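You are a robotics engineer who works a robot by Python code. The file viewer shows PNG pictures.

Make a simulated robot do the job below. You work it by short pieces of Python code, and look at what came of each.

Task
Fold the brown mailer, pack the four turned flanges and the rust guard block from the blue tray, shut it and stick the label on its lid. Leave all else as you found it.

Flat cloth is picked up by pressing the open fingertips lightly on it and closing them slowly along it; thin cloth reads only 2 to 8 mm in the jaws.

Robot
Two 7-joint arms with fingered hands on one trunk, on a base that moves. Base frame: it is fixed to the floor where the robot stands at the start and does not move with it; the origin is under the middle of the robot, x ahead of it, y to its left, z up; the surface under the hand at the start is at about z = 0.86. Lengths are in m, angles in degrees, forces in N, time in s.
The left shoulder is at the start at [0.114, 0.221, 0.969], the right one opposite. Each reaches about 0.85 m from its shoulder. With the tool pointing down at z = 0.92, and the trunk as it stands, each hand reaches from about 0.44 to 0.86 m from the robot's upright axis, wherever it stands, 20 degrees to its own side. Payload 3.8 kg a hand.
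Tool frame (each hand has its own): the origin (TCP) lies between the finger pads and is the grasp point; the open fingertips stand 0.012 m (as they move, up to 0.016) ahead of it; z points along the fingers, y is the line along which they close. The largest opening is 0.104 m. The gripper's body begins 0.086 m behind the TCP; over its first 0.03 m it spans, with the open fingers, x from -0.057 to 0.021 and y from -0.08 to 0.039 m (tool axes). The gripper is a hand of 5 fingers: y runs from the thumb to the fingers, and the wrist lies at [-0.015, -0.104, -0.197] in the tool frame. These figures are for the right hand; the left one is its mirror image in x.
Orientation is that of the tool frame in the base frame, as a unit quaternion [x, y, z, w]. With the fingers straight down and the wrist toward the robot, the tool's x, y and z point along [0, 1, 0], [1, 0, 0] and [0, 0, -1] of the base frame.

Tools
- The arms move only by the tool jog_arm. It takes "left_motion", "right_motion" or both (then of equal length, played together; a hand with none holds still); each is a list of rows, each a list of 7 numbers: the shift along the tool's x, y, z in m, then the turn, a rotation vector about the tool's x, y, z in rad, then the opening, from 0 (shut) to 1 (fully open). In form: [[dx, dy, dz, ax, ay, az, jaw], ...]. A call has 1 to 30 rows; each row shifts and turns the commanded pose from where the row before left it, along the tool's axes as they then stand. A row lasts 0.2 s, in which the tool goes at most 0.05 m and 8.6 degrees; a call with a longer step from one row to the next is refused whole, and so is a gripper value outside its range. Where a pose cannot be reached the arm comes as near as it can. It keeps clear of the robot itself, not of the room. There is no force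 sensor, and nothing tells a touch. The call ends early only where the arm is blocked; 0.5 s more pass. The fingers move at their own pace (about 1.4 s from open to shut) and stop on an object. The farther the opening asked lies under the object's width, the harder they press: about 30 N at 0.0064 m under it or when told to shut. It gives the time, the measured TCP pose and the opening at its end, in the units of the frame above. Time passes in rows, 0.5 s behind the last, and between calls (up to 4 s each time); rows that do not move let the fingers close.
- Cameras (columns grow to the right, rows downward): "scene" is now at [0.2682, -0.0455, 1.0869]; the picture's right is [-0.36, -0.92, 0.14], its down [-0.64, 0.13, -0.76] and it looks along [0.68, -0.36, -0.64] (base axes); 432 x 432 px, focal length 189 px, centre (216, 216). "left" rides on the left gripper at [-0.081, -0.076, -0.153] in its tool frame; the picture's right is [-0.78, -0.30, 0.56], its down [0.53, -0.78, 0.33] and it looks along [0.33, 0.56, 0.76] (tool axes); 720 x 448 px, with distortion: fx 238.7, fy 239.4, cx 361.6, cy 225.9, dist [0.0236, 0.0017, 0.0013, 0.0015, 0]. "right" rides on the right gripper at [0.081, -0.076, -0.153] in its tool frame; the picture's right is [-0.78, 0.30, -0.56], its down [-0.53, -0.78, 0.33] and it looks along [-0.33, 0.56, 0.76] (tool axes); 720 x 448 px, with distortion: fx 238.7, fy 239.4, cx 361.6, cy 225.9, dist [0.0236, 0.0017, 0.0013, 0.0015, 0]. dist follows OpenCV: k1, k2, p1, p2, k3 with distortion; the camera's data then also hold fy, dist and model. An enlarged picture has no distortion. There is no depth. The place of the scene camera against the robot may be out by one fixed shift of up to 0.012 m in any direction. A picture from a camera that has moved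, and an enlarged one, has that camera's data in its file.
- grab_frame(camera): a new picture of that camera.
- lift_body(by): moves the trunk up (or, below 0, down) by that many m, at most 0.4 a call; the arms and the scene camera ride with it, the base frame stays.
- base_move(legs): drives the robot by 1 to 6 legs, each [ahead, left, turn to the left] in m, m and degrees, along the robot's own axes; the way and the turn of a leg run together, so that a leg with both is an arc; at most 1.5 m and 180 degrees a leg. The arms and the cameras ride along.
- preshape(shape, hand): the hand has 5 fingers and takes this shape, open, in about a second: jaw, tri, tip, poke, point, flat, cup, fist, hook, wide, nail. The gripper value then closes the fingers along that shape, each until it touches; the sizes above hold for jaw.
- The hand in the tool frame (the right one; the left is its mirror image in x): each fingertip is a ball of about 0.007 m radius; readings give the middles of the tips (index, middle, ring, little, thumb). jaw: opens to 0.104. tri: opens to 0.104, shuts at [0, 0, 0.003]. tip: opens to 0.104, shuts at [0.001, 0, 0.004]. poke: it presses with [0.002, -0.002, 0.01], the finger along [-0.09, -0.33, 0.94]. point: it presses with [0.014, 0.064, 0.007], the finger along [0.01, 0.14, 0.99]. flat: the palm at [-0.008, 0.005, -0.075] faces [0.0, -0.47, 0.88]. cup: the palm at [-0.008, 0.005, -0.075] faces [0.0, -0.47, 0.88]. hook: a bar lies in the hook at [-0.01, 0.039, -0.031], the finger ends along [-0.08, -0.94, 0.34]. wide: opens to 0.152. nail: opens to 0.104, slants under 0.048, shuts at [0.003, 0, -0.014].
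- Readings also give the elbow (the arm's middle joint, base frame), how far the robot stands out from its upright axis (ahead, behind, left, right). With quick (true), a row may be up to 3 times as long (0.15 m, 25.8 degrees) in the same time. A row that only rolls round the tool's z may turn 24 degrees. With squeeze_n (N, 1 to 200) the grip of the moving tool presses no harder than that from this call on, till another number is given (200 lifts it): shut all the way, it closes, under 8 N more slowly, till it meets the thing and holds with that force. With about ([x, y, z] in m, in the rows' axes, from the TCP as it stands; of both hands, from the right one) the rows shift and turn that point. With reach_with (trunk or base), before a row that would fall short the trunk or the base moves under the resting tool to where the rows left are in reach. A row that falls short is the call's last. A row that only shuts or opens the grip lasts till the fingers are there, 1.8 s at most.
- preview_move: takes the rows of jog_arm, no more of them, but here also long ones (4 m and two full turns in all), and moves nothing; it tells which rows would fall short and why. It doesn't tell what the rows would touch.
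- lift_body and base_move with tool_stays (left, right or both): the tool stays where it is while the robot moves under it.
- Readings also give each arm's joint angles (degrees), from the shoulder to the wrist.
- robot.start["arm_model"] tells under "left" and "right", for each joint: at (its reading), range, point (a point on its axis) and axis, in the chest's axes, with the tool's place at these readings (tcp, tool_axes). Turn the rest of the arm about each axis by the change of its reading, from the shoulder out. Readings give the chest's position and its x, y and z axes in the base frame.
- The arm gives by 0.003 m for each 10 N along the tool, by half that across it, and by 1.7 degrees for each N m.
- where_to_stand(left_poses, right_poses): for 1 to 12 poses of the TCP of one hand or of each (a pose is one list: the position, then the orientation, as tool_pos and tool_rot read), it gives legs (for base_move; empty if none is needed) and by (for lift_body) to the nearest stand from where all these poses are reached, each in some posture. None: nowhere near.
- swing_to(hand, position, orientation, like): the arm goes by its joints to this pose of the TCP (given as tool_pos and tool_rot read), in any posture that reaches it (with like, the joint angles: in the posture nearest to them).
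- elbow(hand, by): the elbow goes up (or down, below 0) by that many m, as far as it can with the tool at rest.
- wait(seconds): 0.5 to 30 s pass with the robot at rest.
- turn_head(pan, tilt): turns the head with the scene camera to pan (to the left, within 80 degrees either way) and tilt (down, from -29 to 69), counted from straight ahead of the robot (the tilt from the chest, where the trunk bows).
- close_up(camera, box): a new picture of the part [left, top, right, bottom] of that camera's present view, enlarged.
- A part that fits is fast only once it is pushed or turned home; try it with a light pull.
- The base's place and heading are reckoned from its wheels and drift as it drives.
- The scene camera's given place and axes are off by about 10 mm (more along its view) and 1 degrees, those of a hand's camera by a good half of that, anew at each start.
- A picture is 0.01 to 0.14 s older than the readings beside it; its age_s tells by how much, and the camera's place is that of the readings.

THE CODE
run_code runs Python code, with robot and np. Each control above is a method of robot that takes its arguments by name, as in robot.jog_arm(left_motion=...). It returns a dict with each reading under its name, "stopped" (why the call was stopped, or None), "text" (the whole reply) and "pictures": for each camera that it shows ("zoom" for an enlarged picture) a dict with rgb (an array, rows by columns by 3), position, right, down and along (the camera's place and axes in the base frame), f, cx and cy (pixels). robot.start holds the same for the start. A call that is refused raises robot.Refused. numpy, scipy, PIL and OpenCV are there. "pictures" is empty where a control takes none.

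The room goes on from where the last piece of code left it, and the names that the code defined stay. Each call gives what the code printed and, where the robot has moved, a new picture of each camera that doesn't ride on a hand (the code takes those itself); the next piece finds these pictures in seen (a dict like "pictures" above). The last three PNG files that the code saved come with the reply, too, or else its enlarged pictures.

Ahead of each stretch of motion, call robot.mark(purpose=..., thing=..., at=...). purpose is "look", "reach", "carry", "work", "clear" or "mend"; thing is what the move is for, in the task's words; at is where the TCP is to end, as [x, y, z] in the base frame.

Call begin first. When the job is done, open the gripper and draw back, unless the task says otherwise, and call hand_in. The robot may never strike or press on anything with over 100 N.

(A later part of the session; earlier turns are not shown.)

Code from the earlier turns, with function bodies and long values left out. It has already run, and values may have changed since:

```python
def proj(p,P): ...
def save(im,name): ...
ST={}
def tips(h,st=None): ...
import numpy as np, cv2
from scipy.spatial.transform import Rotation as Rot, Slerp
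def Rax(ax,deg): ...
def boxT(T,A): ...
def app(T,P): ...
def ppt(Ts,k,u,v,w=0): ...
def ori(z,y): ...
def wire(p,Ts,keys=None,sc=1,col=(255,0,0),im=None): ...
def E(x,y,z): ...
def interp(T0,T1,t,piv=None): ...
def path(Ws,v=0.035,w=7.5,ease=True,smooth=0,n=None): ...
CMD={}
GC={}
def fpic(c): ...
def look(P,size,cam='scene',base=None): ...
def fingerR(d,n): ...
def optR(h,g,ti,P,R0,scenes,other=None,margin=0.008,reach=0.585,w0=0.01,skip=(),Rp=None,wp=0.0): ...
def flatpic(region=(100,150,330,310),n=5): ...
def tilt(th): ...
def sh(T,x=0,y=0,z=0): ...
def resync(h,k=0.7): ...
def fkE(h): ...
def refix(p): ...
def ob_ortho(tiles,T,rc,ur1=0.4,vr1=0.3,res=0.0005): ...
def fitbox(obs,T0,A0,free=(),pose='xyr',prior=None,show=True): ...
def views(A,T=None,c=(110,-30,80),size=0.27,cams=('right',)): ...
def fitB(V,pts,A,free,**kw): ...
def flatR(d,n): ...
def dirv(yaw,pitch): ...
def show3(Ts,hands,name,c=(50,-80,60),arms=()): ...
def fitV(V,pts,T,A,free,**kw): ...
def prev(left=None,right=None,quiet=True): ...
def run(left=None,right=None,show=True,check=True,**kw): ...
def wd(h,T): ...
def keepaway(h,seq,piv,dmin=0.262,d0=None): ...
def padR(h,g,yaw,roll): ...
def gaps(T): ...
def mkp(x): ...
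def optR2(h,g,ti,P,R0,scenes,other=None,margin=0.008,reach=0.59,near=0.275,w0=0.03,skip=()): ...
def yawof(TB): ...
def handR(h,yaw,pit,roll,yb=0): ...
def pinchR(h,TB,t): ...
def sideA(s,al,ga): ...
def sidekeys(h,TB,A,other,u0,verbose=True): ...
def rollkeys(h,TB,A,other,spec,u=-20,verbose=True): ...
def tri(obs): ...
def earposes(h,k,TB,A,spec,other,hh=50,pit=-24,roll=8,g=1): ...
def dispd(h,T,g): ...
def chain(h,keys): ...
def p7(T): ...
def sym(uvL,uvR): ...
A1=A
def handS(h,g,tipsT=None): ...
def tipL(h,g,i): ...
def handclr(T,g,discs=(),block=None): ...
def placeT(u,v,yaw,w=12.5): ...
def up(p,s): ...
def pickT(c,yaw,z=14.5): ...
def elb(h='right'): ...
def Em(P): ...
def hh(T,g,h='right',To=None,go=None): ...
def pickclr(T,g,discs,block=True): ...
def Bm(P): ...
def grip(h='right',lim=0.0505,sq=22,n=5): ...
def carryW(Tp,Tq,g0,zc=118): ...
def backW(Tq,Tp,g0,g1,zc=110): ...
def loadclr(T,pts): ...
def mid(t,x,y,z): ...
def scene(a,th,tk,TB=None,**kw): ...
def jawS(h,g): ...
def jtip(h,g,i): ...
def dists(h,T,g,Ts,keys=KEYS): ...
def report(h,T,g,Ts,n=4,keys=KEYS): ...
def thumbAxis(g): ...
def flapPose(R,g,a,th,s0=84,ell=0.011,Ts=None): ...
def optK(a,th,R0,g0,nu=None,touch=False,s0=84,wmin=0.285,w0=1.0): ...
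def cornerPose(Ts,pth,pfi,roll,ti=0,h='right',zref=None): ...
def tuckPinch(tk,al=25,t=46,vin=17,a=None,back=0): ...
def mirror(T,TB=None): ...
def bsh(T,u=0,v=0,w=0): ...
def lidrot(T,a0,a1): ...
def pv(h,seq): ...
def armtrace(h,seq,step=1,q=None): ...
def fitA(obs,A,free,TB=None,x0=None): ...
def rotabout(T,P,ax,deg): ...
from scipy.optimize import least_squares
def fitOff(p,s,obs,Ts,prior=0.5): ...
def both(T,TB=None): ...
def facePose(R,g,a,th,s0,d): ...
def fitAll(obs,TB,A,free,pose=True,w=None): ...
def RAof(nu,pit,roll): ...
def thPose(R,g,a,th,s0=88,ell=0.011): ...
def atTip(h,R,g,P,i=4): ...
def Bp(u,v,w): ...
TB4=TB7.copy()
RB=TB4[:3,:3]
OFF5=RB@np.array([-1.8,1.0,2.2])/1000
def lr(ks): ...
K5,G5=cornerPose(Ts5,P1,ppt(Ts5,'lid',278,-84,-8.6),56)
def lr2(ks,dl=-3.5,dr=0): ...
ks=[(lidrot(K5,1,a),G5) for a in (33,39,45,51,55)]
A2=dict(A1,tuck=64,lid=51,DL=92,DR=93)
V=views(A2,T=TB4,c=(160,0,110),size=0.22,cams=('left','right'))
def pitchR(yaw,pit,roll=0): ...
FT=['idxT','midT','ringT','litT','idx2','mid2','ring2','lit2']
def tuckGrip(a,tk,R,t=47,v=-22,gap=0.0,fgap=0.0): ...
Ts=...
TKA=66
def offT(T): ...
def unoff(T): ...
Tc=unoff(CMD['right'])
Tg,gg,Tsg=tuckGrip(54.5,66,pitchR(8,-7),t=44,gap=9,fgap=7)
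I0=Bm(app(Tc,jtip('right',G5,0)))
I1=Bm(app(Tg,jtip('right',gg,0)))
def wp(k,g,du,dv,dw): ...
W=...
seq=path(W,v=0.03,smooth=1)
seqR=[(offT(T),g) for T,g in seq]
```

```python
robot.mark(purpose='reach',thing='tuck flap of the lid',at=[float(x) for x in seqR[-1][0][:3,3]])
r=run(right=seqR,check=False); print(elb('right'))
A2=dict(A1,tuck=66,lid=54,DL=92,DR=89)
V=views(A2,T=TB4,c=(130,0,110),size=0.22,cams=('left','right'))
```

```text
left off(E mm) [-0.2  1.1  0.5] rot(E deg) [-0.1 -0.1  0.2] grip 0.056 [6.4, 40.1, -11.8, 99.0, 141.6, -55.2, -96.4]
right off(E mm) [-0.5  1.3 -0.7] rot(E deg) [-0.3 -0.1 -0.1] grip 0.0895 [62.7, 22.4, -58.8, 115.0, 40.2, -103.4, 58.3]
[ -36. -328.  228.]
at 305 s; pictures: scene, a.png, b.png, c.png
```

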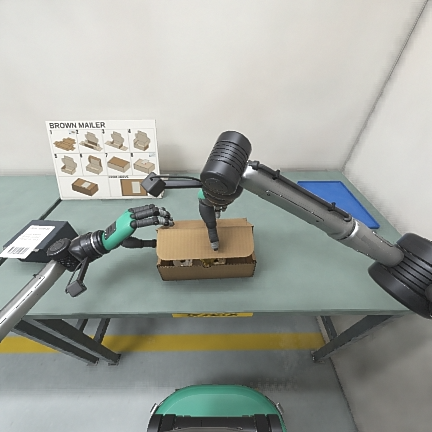

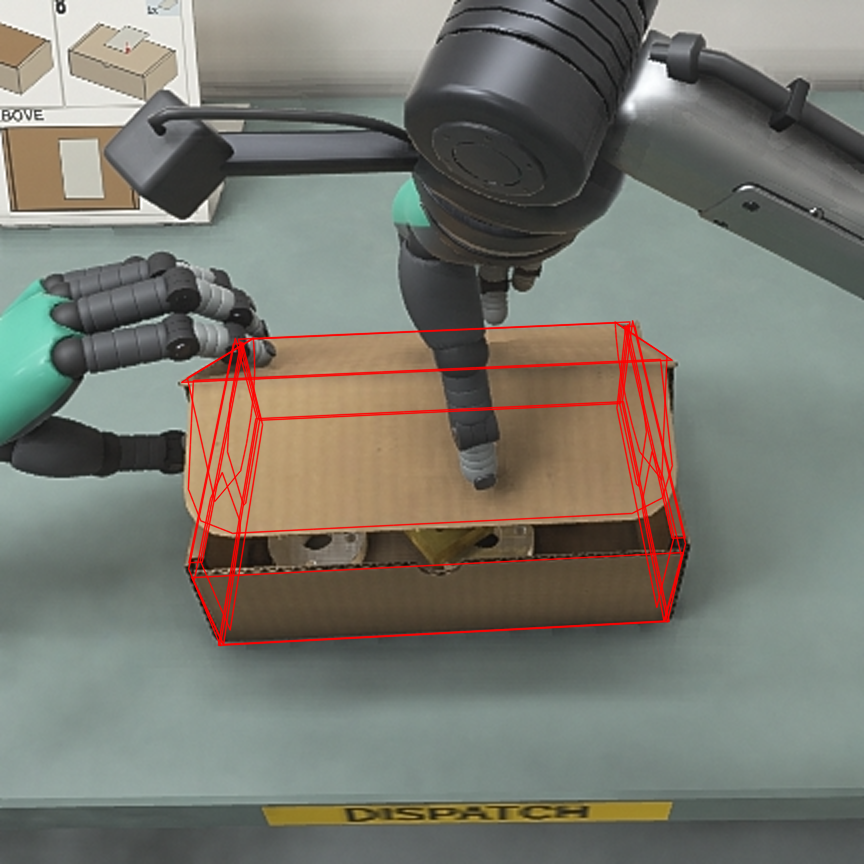

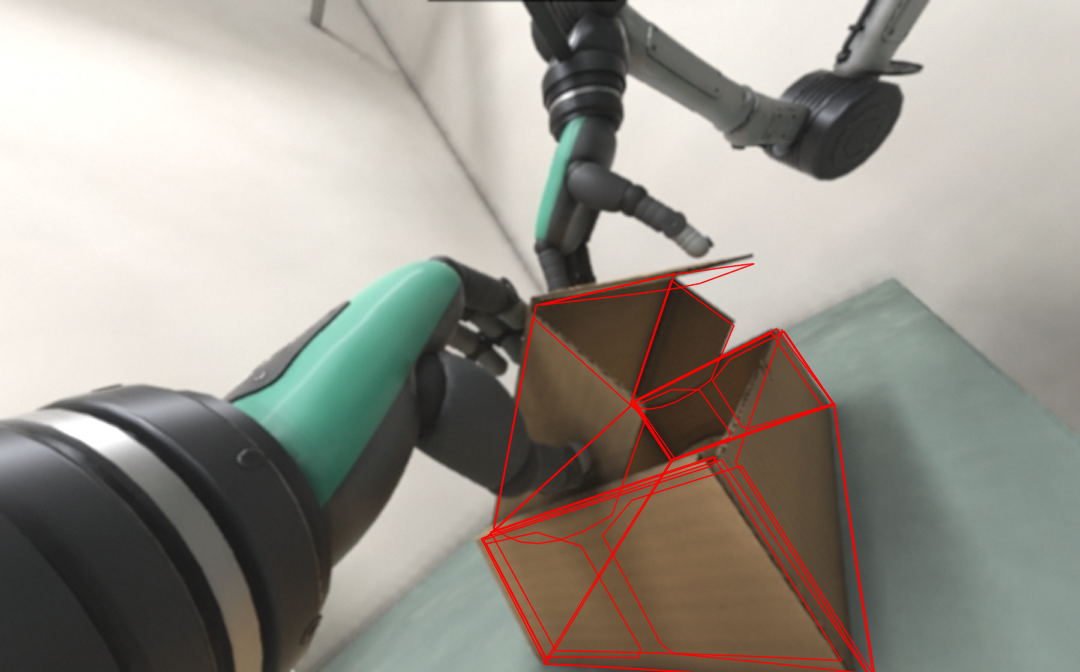

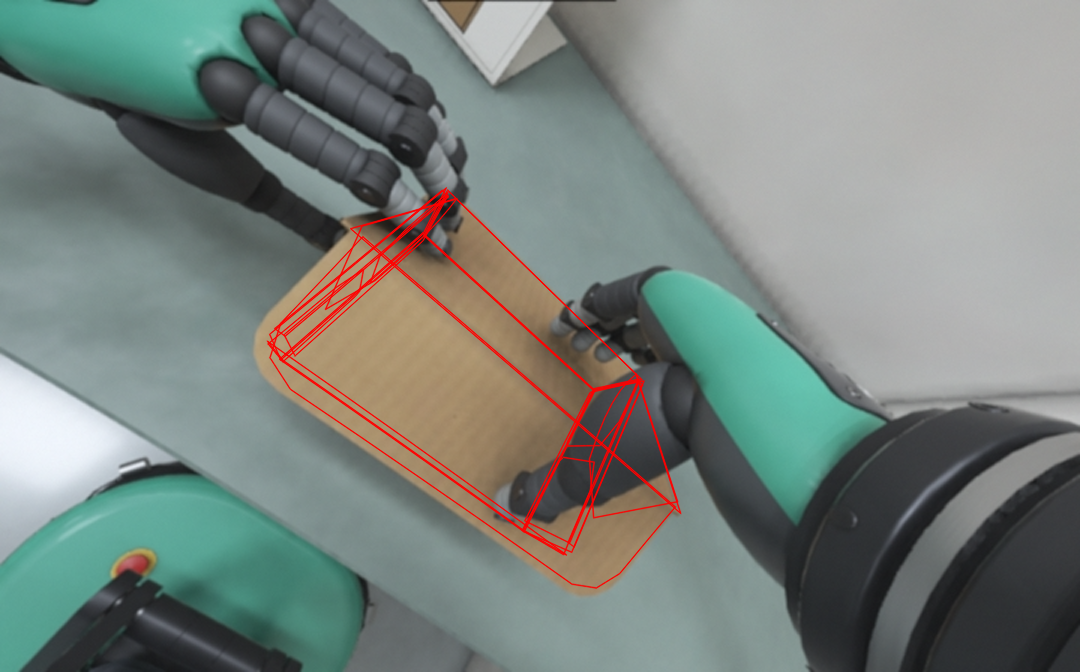

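```python
def tuckGrip2(a,tk,t=45,sf=95,fin=0.0,v=-22,vi=-5):
    Ts=scene(a,91,tk); T,g=cornerPose(Ts,ppt(Ts,'tuck',308.9+t,v,-8.6),ppt(Ts,'lid',155+sf,vi,-8.6+fin),0); return T,g,Ts
ks=[]
for tk,t,fin in ((65,45,-1),(73,44.5,0.5),(82,44,1),(91,43.5,1),(98,43,1),(102,43,1)):
    T,g,Ts=tuckGrip2(54.5,tk,t,fin=fin); ks.append((offT(T),g)); print(tk,round(g,2),np.round(RB.T@T[:3,2],2),report('right',T,g,Ts,5))
robot.mark(purpose='work',thing='fold the tuck in',at=[float(x) for x in ks[-1][0][:3,3]])
r=run(right=ks+[ks[-1]],squeeze_n=30); print(ST['right_fingertips'],ks[-1][1],jtip('right',ks[-1][1],4))
A2=dict(A1,tuck=100,lid=54.5,DL=92,DR=89)
V=views(A2,T=TB4,c=(130,0,110),size=0.22,cams=('left','right'))
```

```text
65 0.81 [-0.13 -0.02 -0.99] tuck/thT:-0 lid/idxT:1 lid/midT:2 tuck/th2:6 lid/ringT:7 tab 131 wd 0.388
73 0.77 [-0.09 -0.02 -1.  ] lid/idxT:-1 tuck/thT:0 lid/midT:0 lid/idx2:5 lid/ringT:5 tab 130 wd 0.381
82 0.72 [-0.03 -0.01 -1.  ] lid/idxT:-1 lid/midT:-0 tuck/thT:0 lid/idx2:5 lid/ringT:5 tab 130 wd 0.372
91 0.68 [ 0.02  0.01 -1.  ] lid/idxT:-1 lid/midT:-0 tuck/thT:0 lid/idx2:5 tuck/th2:5 tab 129 wd 0.364
98 0.64 [ 0.06  0.01 -1.  ] lid/idxT:-1 tuck/thT:-0 lid/midT:0 tuck/th2:4 lid/idx2:5 tab 126 wd 0.358
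102 0.62 [ 0.09  0.02 -1.  ] lid/idxT:-1 tuck/thT:0 lid/midT:0 tuck/th2:4 lid/idx2:5 tab 124 wd 0.355
every row is in reach
left off(E mm) [-0.7  1.2  0.6] rot(E deg) [-0.1 -0.1  0.3] grip 0.0559 [6.4, 40.0, -11.9, 98.9, 141.6, -55.3, -96.5]
right off(E mm) [-2.4  1.3  2.2] rot(E deg) [-0.3 -0.1  0.2] grip 0.0719 [59.4, 28.3, -64.0, 122.2, 27.7, -94.0, 62.1]
[[0.0069, 0.0435, 0.0052], [-0.0115, 0.0446, 0.0043], [-0.0272, 0.0409, 0.0001], [-0.0431, 0.042, -0.0127], [0.0004, -0.0437, 0.003]] 0.6166883010450243 [ 0.     -0.0395  0.0024]
at 308 s; pictures: scene, a.png, b.png, c.png
```

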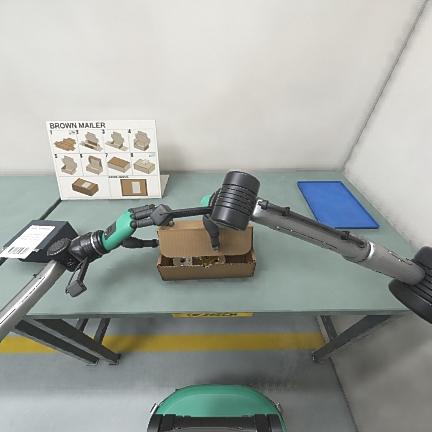

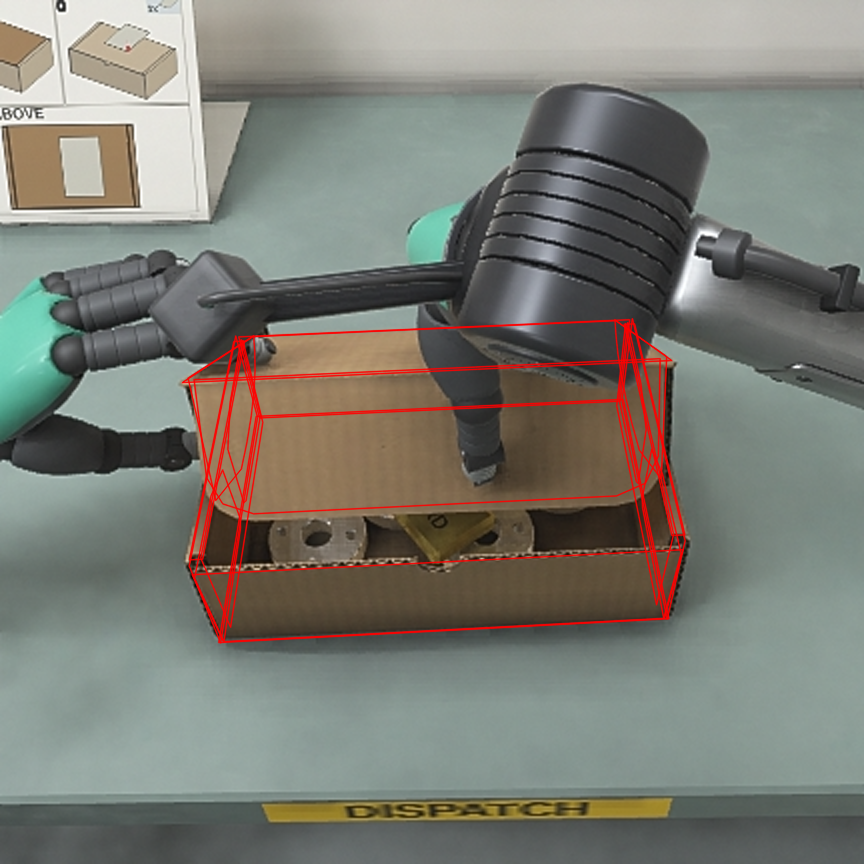

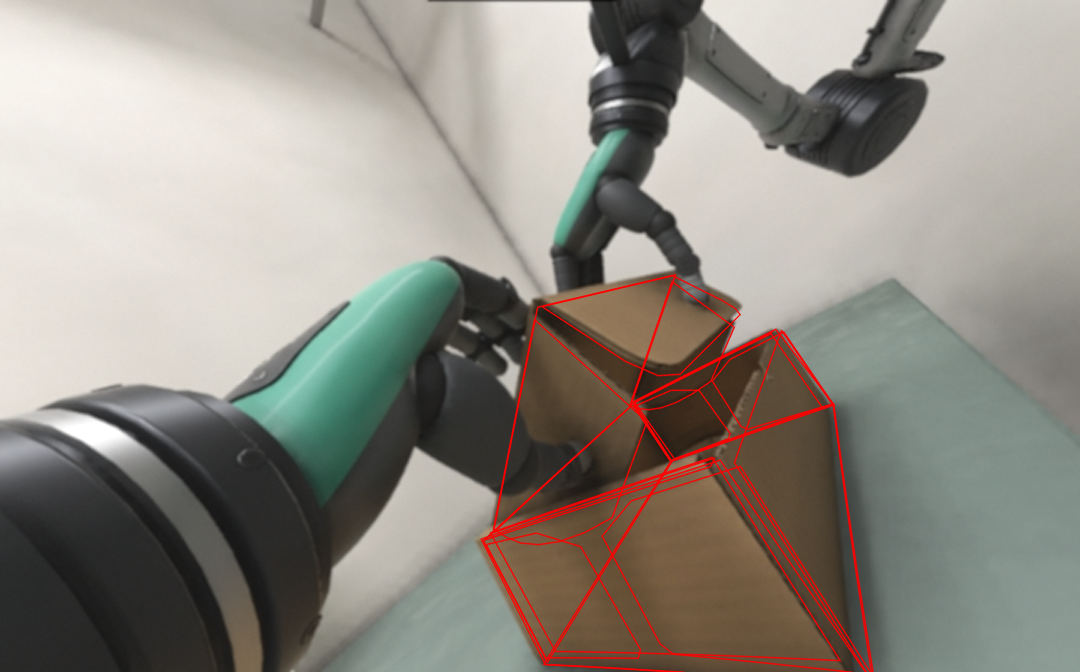

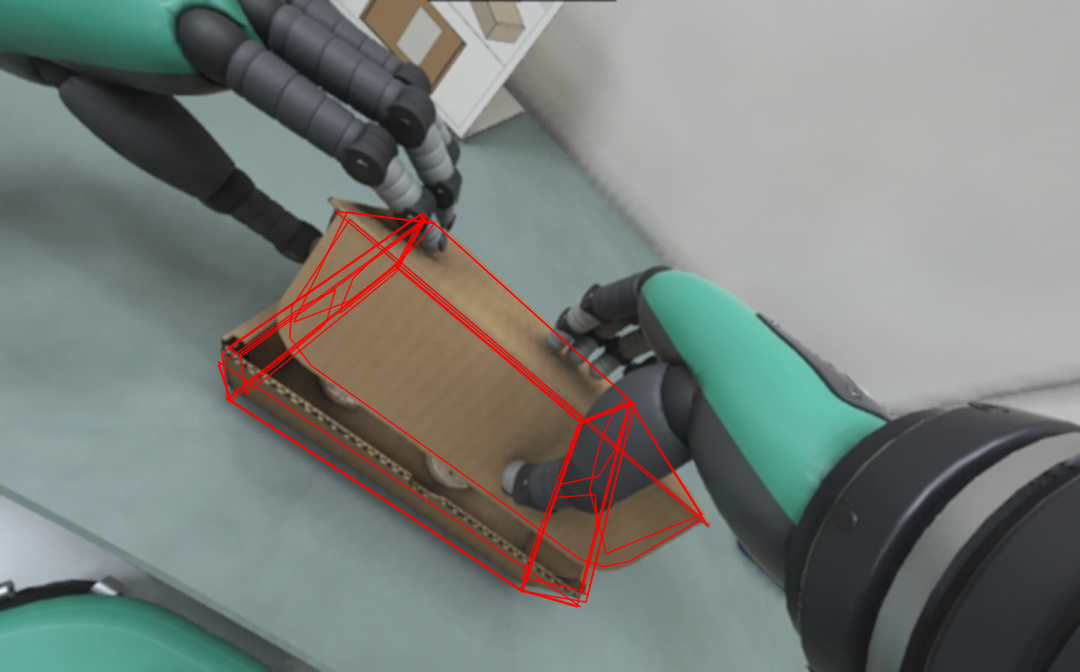

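```python
Ts=boxT(TB4,A2)
zl=look(ppt(Ts,'tuck',370,60),0.085,cam='left'); zr=look(ppt(Ts,'tuck',370,30),0.11,cam='right')
save(wire(zl,Ts,['F','tuck','lid'],sc=1.5),'b.png'); save(wire(zr,Ts,['F','tuck','lid'],sc=1.5),'c.png')
print(Bm(tips('right')[4]-OFF5),np.round(app(np.linalg.inv(Ts['tuck']),tips('right')[4]-OFF5)*1000-[308.9,0,0],1))
```

```text
[-72.9 -21.  130.6] [ 45.1 -21.  -13.5]
at 308 s; pictures: b.png, c.png
```

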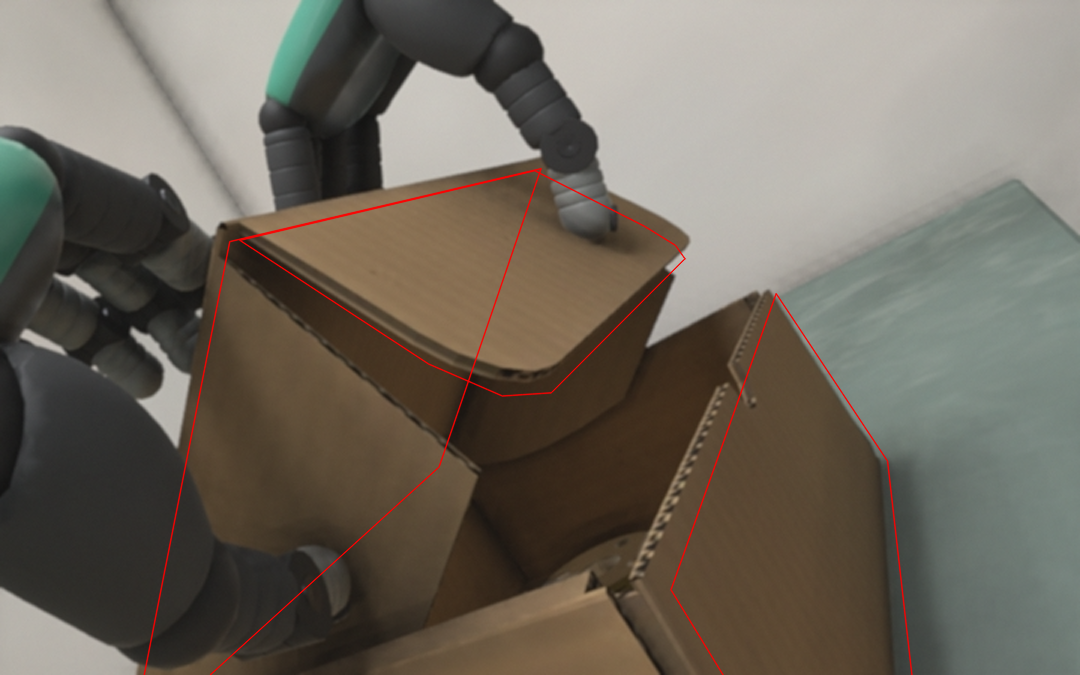

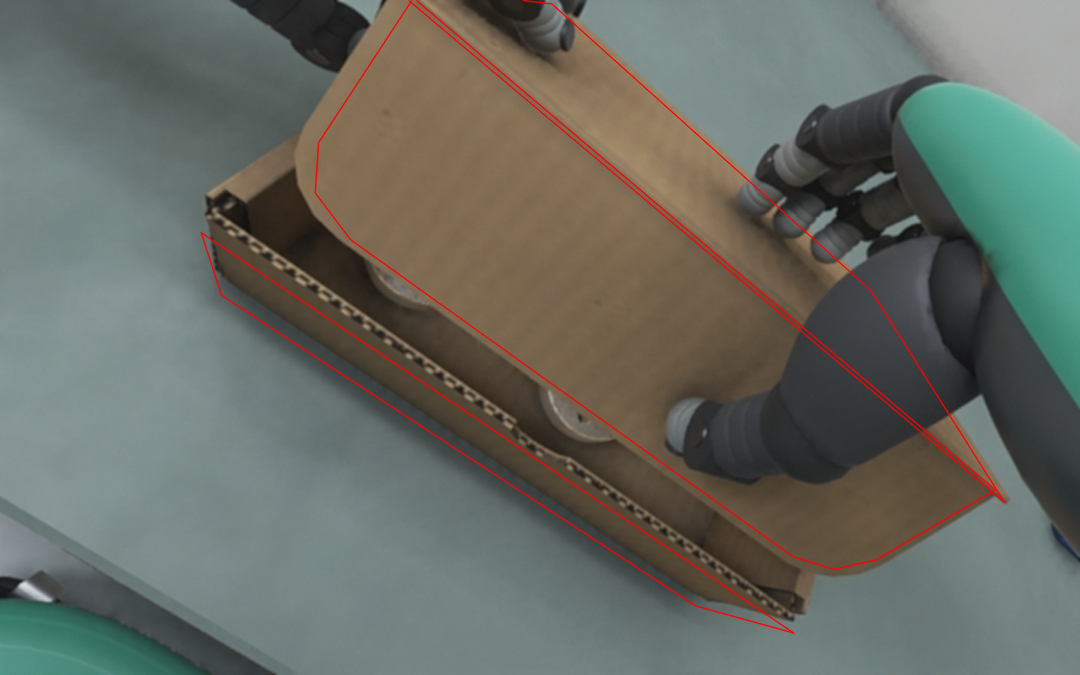

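```python
def pj(p,P,s=1.5): return np.array(proj(p,P)).ravel()[:2]*s
def lined(p,A,B,uv,s=1.5):
    a,b=pj(p,A,s),pj(p,B,s); d=(b-a)/np.linalg.norm(b-a); e=np.array(uv)-a; return d[0]*e[1]-d[1]*e[0]
def res(x):
    A=dict(A2,lid=x[0],tuck=x[1],F=x[2]); T_=boxT(TB4,A); oL=RB@x[3:6]/1000; oR=RB@x[6:9]/1000; o=[]
    for uv,q in (((222,228),('lid',308.9,112.2,-1.6)),((633,584),('F',-154,120.8)),((768,291),('F',-154,-120.8,-1.6)),((880,458),('F',-80.7,-120.8,-1.6)),((478,472),('DL',278.8,178,-1.6)),((673,275),('DR',278.8,-178))):
        o+=list(pj(zl,ppt(T_,*q)+oL)-uv)
    for uv in ((575,347),(660,270)): o.append(lined(zl,ppt(T_,'tuck',378,87,-1.6)+oL,ppt(T_,'tuck',378,-87,-1.6)+oL,uv))
    for uv,q in (((208,214),('F',-154,120.8,-0.8)),((793,617),('F',-154,-120.8,-0.8)),((218,272),('F',-80.7,120.8,-1.6)),((1008,499),('lid',308.9,-112.2,-1.6))):
        o+=list(pj(zr,ppt(T_,*q)+oR)-uv)
    for uv in ((400,277),(600,430),(760,548)): o.append(lined(zr,ppt(T_,'tuck',378,87,-1.6)+oR,ppt(T_,'tuck',378,-87,-1.6)+oR,uv))
    return np.r_[o,1.0*x[3:]]
rr=least_squares(res,[54.5,95,89,0,0,0,0,0,0]); print(np.round(rr.x,1),np.round(rr.fun))
A=dict(A2,lid=rr.x[0],tuck=rr.x[1],F=rr.x[2]); T_=boxT(TB4,A); Hh=ppt(T_,'lid',155,0)
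print('tip r',np.linalg.norm(ppt(T_,'tuck',378,0,-1.6)-Hh),'wall r',np.linalg.norm(ppt(T_,'F',-154,0)-Hh),Bm(ppt(T_,'tuck',378,0,-1.6)))
```

```text
[54.3 97.4 91.2 -0.5 -2.7  2.1  0.7  2.6  1.7] [ 3. -1.  3. -6. -4.  0.  9. -7. -6. 13. -3.  4.  2.  3.  1. -2.  2. -3. -6. 19.  1. -8. -6.  3.  6. -0. -3.  2.  1.  3.  2.]
tip r 0.16084669511612226 wall r 0.1600035165165544 [-75.8   0.  105.8]
at 308 s; pictures: none, as the robot has not moved
```

```python
A1['F']=91.0
ks=[]
for a,tk in ((55,105),(57,108),(60,108),(63,108)):
    T,g,Ts=tuckGrip2(a,tk,43,fin=1.5); ks.append((offT(T),g))
print(ks[-1][1])
Tl=CMD['left']; sl=[(Tl,G5),(bsh(Tl,v=4,w=2),G5),(bsh(Tl,v=11,w=6),G5),(bsh(Tl,v=16,w=9),G5)]
robot.mark(purpose='work',thing='tuck the lid into the front wall',at=[float(x) for x in ks[-1][0][:3,3]])
r=run(right=ks,left=sl); print(ST['right_fingertips'])
A2=dict(A1,tuck=104,lid=62.5,DL=89,DR=89); Ts=boxT(TB4,A2)
zl=look(ppt(Ts,'tuck',370,60),0.085,cam='left'); zr=look(ppt(Ts,'tuck',370,20),0.11,cam='right'); zs=look(ppt(Ts,'tuck',370,0),0.16)
save(wire(zl,Ts,['F','tuck','lid'],sc=1.5),'b.png'); save(wire(zr,Ts,['F','tuck','lid'],sc=1.5),'c.png'); save(wire(zs,Ts,['F','tuck','lid'],sc=2),'a.png')
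```

```text
0.5788220947928531
every row is in reach
left off(E mm) [-1.2  0.5  0.8] rot(E deg) [-0.1 -0.1  0.3] grip 0.055 [5.4, 40.3, -8.6, 99.2, 141.1, -57.3, -94.5]
right off(E mm) [-3.6  0.3  1.8] rot(E deg) [-0.  -0.1 -0.1] grip 0.0622 [54.2, 33.3, -69.0, 128.4, 12.9, -86.5, 67.1]
[[0.0063, 0.0377, 0.0031], [-0.0108, 0.0387, 0.0037], [-0.0264, 0.0347, -0.0003], [-0.0424, 0.0363, -0.0137], [0.0002, -0.0384, 0.0031]]
at 309 s; pictures: scene, b.png, c.png, a.png
```

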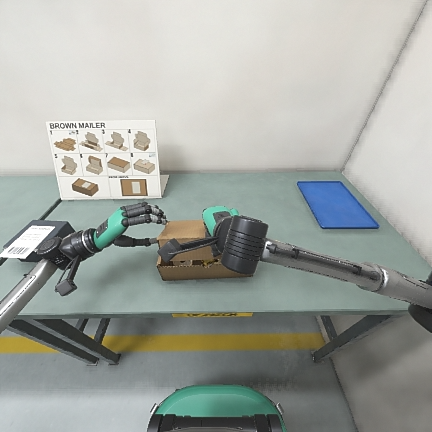

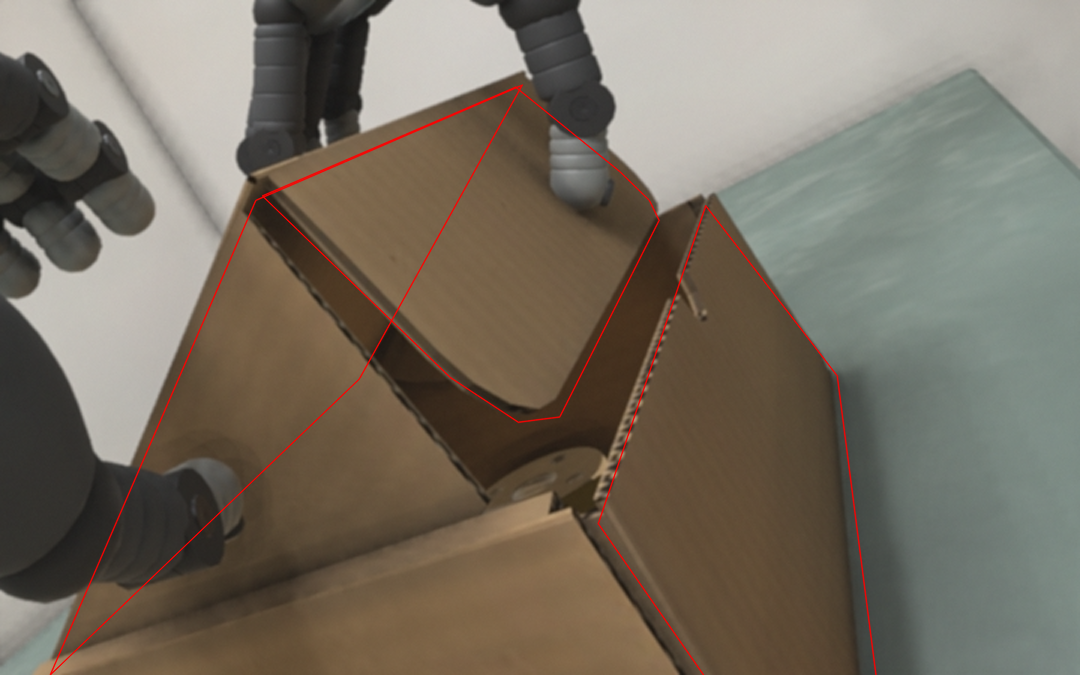

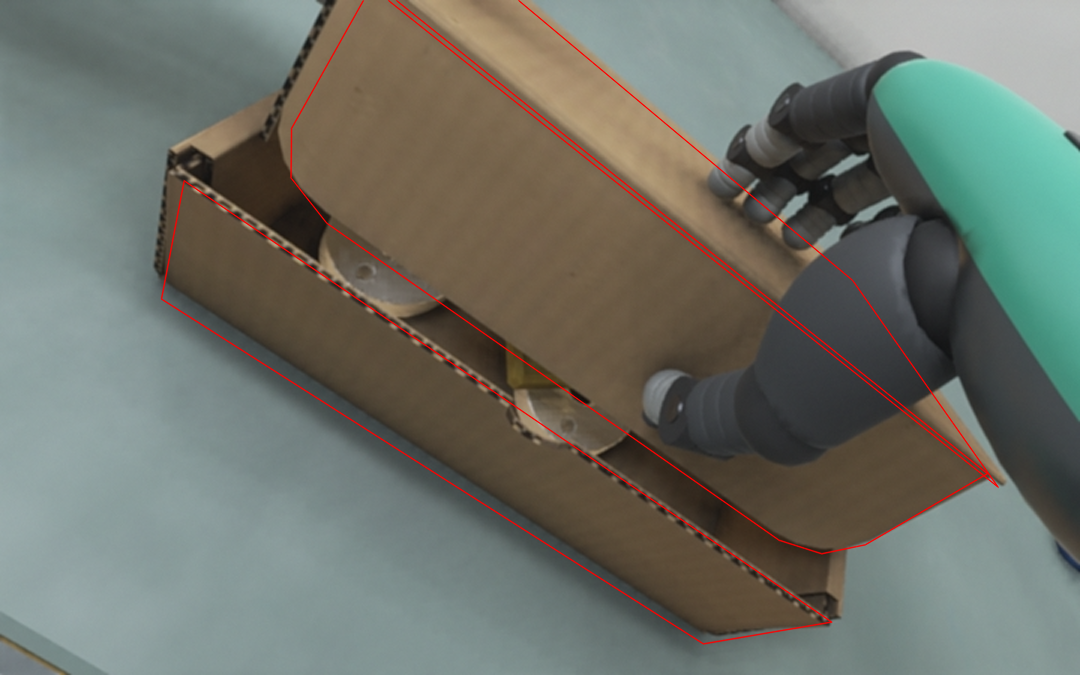

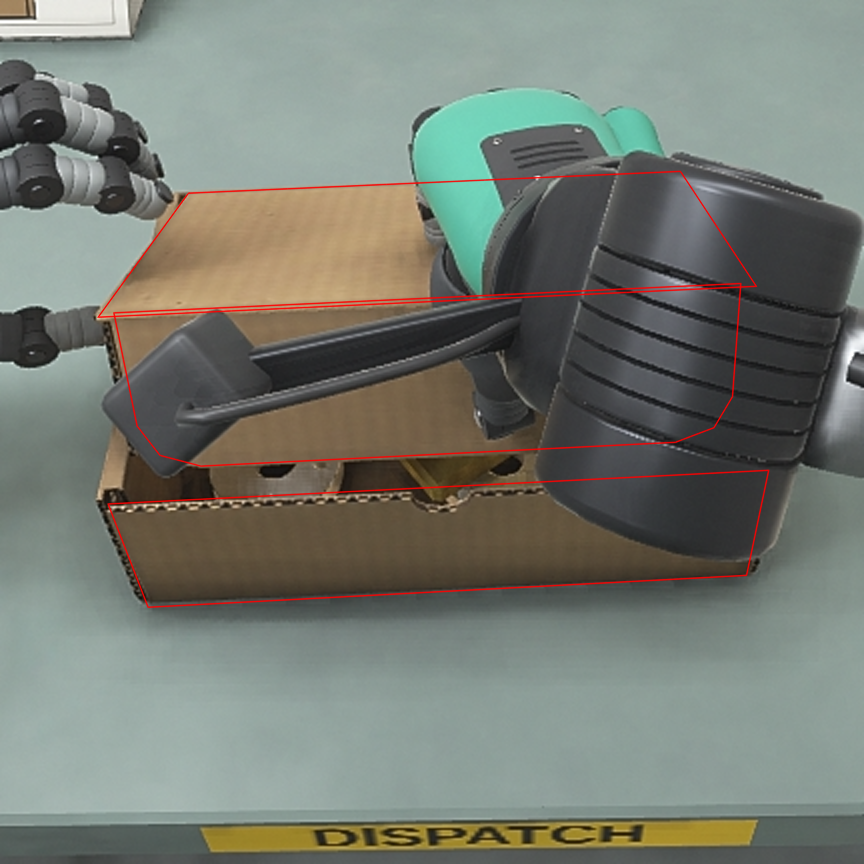

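```python
ks=[]
for a,tk,t in ((65.5,108,42.5),(68,108,41.5),(70.5,107,40.5),(71.5,106,40)):
    T,g,Ts=tuckGrip2(a,tk,t,fin=1.5); ks.append((offT(T),GC['right'])); print(round(g,2),report('right',T,g,Ts,3,['F']),Bm(ppt(Ts,'tuck',378,0,-1.6)))
ks=[(atTip('right',T[:3,:3],GC['right'],app(T,jtip('right',GC['right'],4))),g) for T,g in ks]
r=run(right=ks); print(ST['right_fingertips'])
A2=dict(A1,tuck=103,lid=71,DL=89,DR=89); Ts=boxT(TB4,A2)
zl=look(ppt(Ts,'tuck',350,60),0.085,cam='left'); zr=look(ppt(Ts,'tuck',350,20),0.11,cam='right')
save(wire(zl,Ts,['F','tuck','lid'],sc=1.5),'b.png'); save(wire(zr,Ts,['F','tuck','lid'],sc=1.5),'c.png')
```

```text
0.58 F/thT:20 F/th2:27 F/th1:41 tab 94 wd 0.325 [-66.6  -0.   71.6]
0.57 F/thT:15 F/th2:21 F/th1:35 tab 88 wd 0.322 [-66.4  -0.   65.1]
0.57 F/thT:9 F/th2:15 F/th1:30 tab 82 wd 0.320 [-67.1   0.   58.8]
0.58 F/thT:7 F/th2:13 F/th1:28 tab 80 wd 0.320 [-68.   -0.   56.2]
every row is in reach
left off(E mm) [-1.2  0.6  0.6] rot(E deg) [-0.1 -0.1  0.3] grip 0.0549 [5.3, 40.3, -8.6, 99.3, 141.1, -57.3, -94.6]
right off(E mm) [-1.6  1.2  4.1] rot(E deg) [-0.1 -0.6  0.1] grip 0.0601 [50.6, 36.0, -72.7, 130.5, 2.3, -81.9, 70.3]
[[0.0063, 0.0377, 0.0031], [-0.0112, 0.0366, 0.0039], [-0.0264, 0.0326, 0.0002], [-0.0429, 0.0347, -0.0126], [0.0003, -0.0372, 0.0027]]
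at 310 s; pictures: scene, b.png, c.png
```

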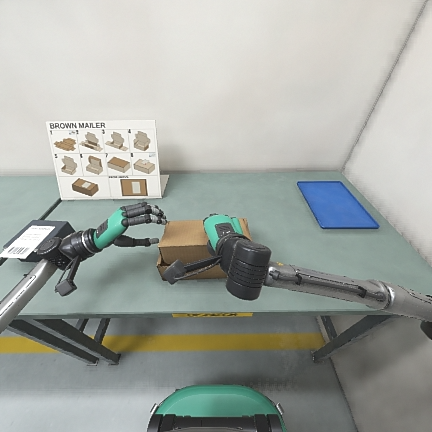

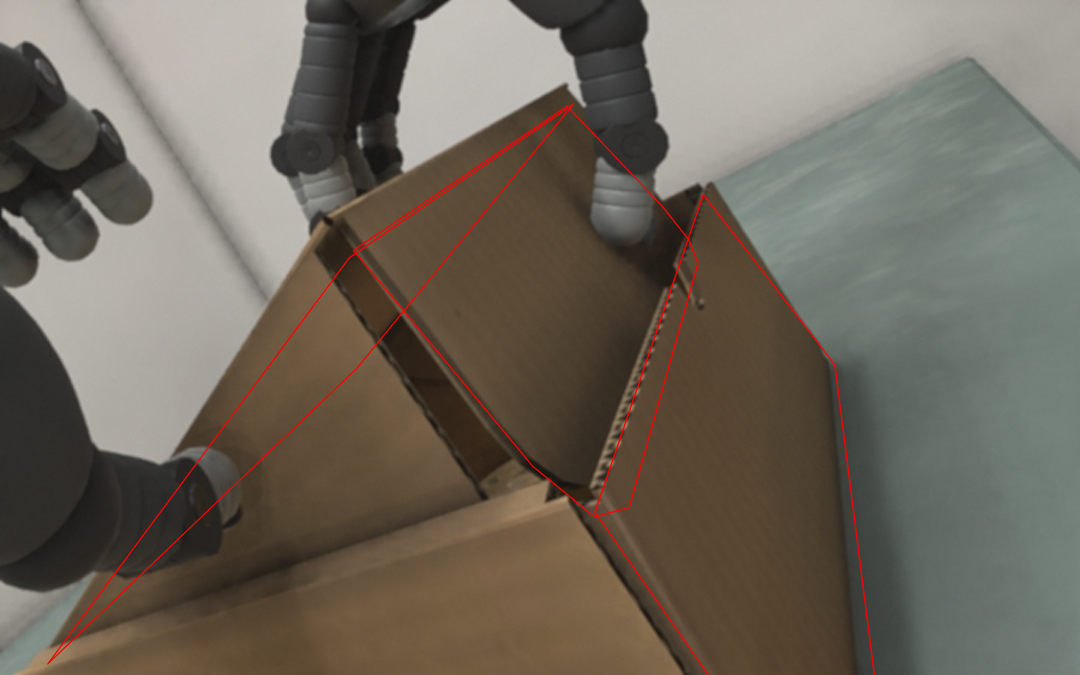

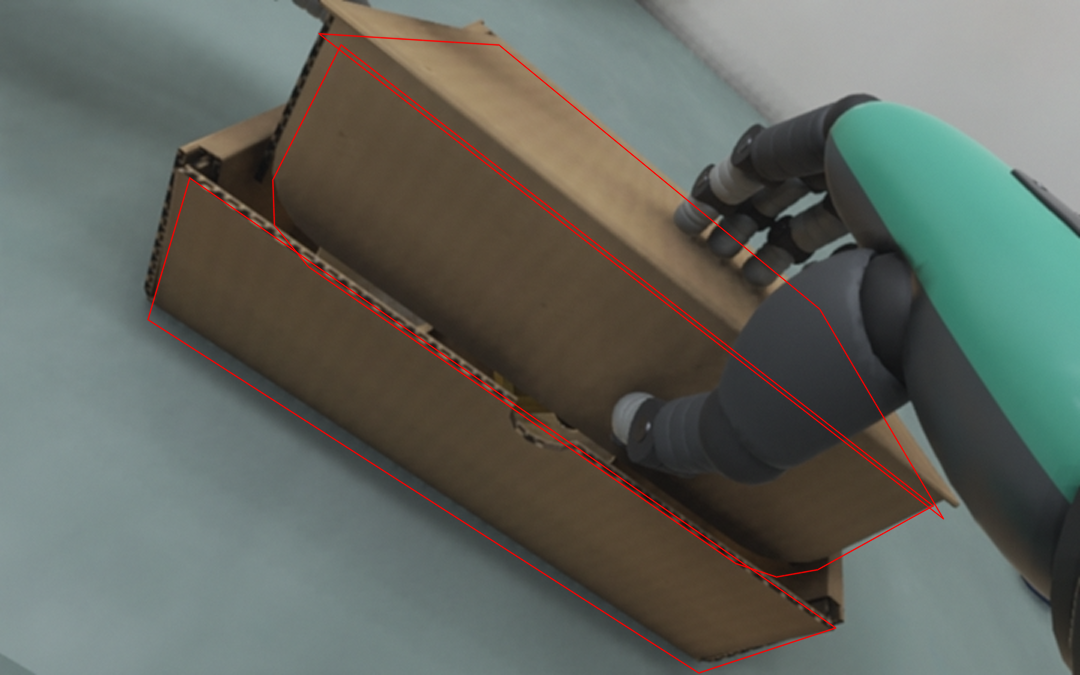

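```python
T,g,Ts=tuckGrip2(74.5,106,39,fin=1.5); g0=GC['right']; ks=[(atTip('right',T[:3,:3],g0,app(T,jtip('right',g0,4))),g0)]
for a,th in ((76,(-77,85)),(78,(-86,89)),(80.5,(-96,91)),(83.5,(-103,90)),(87,(-108,87)),(90,(-110,85)),(91.5,(-110,84))):
    Ts=scene(a,89,92); pf=ppt(Ts,'lid',155+96,-5,-8.6+2.0); T,g=cornerPose(Ts,Bp(th[0],-22,th[1]),pf,0); ks.append((T,g))
    print(a,round(g,2),Bm(pf),np.round(RB.T@T[:3,2],2),report('right',T,g,Ts,2,['F','tuck']),'|',report('right',T,g,Ts,3,['lid'])[:40])
seq=[(offT(T),g) for T,g in ks]
robot.mark(purpose='work',thing='press the lid shut',at=[float(x) for x in seq[-1][0][:3,3]])
r=run(right=seq); print(Bm(tips('right')[0]),Bm(tips('right')[1]))
A2=dict(A1,tuck=85,lid=91,DL=89,DR=89); Ts=boxT(TB4,A2)
zl=look(Bp(-30,60,70),0.11,cam='left'); zr=look(Bp(-30,20,70),0.13,cam='right')
up(zl,1.5).save('b.png'); up(zr,1.5).save('c.png')
```

```text
76 0.56 [ -9.   -5.  104.1] [ 0.27  0.07 -0.96] tuck/thT:-4 tuck/th2:0 tab 80 wd 0.325 | lid/idxT:-2 lid/midT:-2 lid/ringT:2 tab 
78 0.62 [-10.   -5.  100.9] [ 0.16  0.04 -0.99] tuck/thT:6 tuck/th2:9 tab 84 wd 0.335 | lid/midT:-2 lid/idxT:-2 lid/ringT:2 tab 
80.5 0.7 [-11.1  -5.   96.9] [ 0.08  0.02 -1.  ] F/thT:17 tuck/thT:17 tab 86 wd 0.343 | lid/midT:-2 lid/idxT:-2 lid/ringT:2 tab 
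83.5 0.75 [-12.2  -5.   92. ] [ 0.03  0.01 -1.  ] F/thT:22 tuck/th2:24 tab 85 wd 0.348 | lid/midT:-2 lid/idxT:-2 lid/ringT:2 tab 
87 0.79 [-13.2  -5.   86.2] [ 0.  0. -1.] F/thT:24 F/th2:28 tab 80 wd 0.351 | lid/midT:-3 lid/idxT:-2 lid/ringT:2 tab 
90 0.81 [-13.7  -5.   81.1] [-0.03 -0.01 -1.  ] F/thT:25 F/th2:28 tab 75 wd 0.356 | lid/midT:-3 lid/idxT:-2 lid/ringT:1 tab 
91.5 0.81 [-13.9  -5.   78.6] [-0.04 -0.01 -1.  ] F/thT:25 F/th2:27 tab 72 wd 0.359 | lid/midT:-3 lid/idxT:-2 lid/ringT:1 tab 
every row is in reach
left off(E mm) [-1.3  0.6  0.6] rot(E deg) [-0.1 -0.1  0.3] grip 0.0549 [5.2, 39.8, -8.1, 99.4, 140.4, -57.6, -94.0]
right off(E mm) [-0.5  0.3  2.5] rot(E deg) [ 0.1 -0.2  0.1] grip 0.0851 [54.5, 27.8, -66.2, 121.8, 27.9, -96.2, 64.5]
[-15.3  -3.6  83.2] [-12.3 -19.8  82.3]
at 312 s; pictures: scene, b.png, c.png
```

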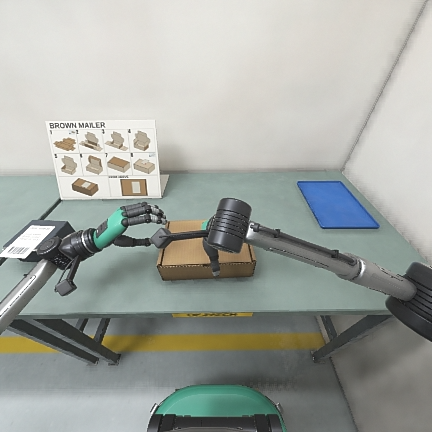

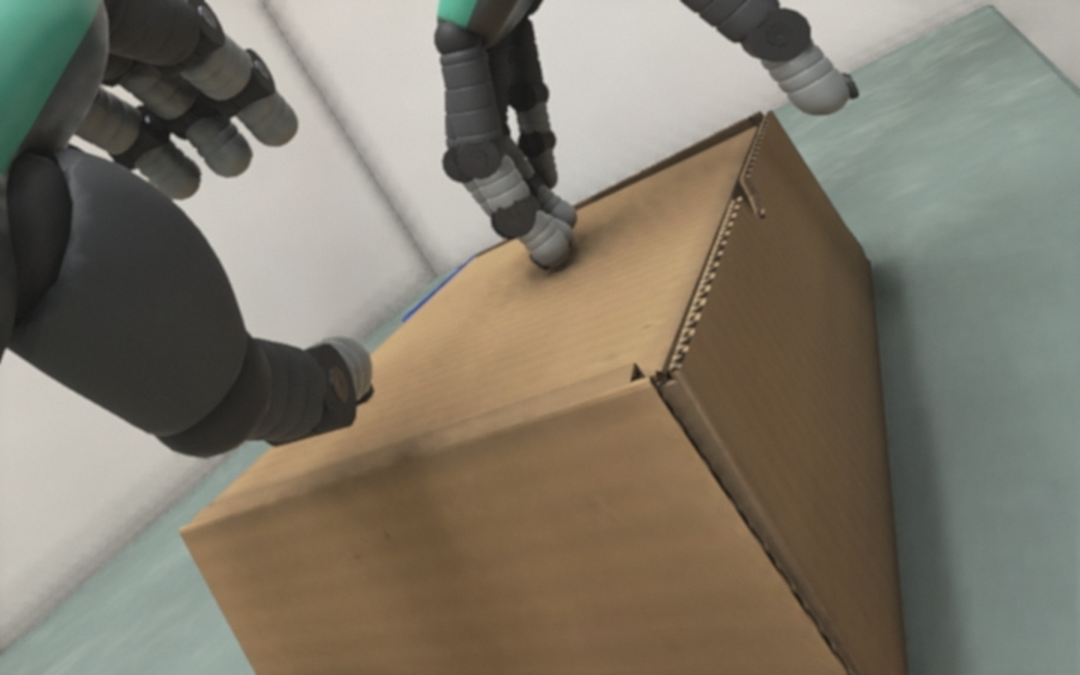

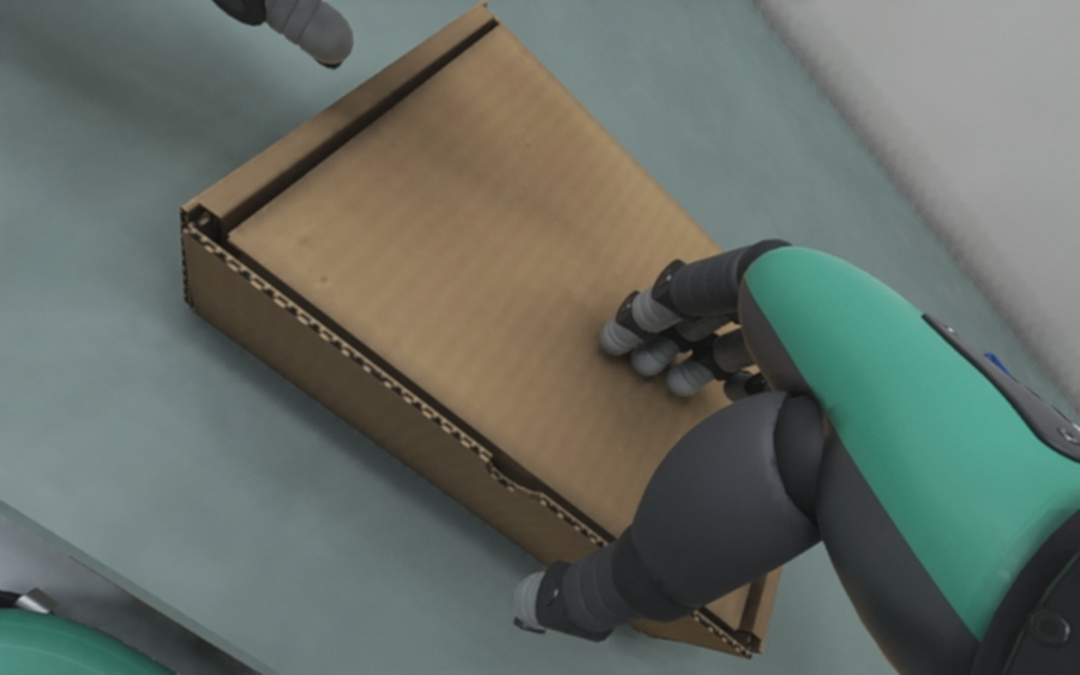

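```python
T0=CMD['right']; g=GC['right']
robot.mark(purpose='clear',thing='lid',at=[float(x) for x in sh(T0,z=32)[:3,3]])
r=run(right=[(sh(T0,z=z_),g) for z_ in (6,18,32)])
zl=look(Bp(-30,60,70),0.11,cam='left'); zr=look(Bp(-30,20,70),0.13,cam='right')
up(zl,1.5).save('b.png'); up(zr,1.5).save('c.png'); up(look(E(165,500,75),0.12),2).save('a.png')
```

```text
every row is in reach
left off(E mm) [-0.1  1.3  0.8] rot(E deg) [-0.1 -0.1  0.3] grip 0.0549 [5.2, 39.8, -8.1, 99.4, 140.4, -57.6, -94.0]
right off(E mm) [-0.4  0.7  0.8] rot(E deg) [ 0.1 -0.   0.2] grip 0.0838 [56.8, 26.3, -63.3, 122.6, 31.1, -100.3, 63.8]
at 314 s; pictures: scene, b.png, c.png, a.png
```

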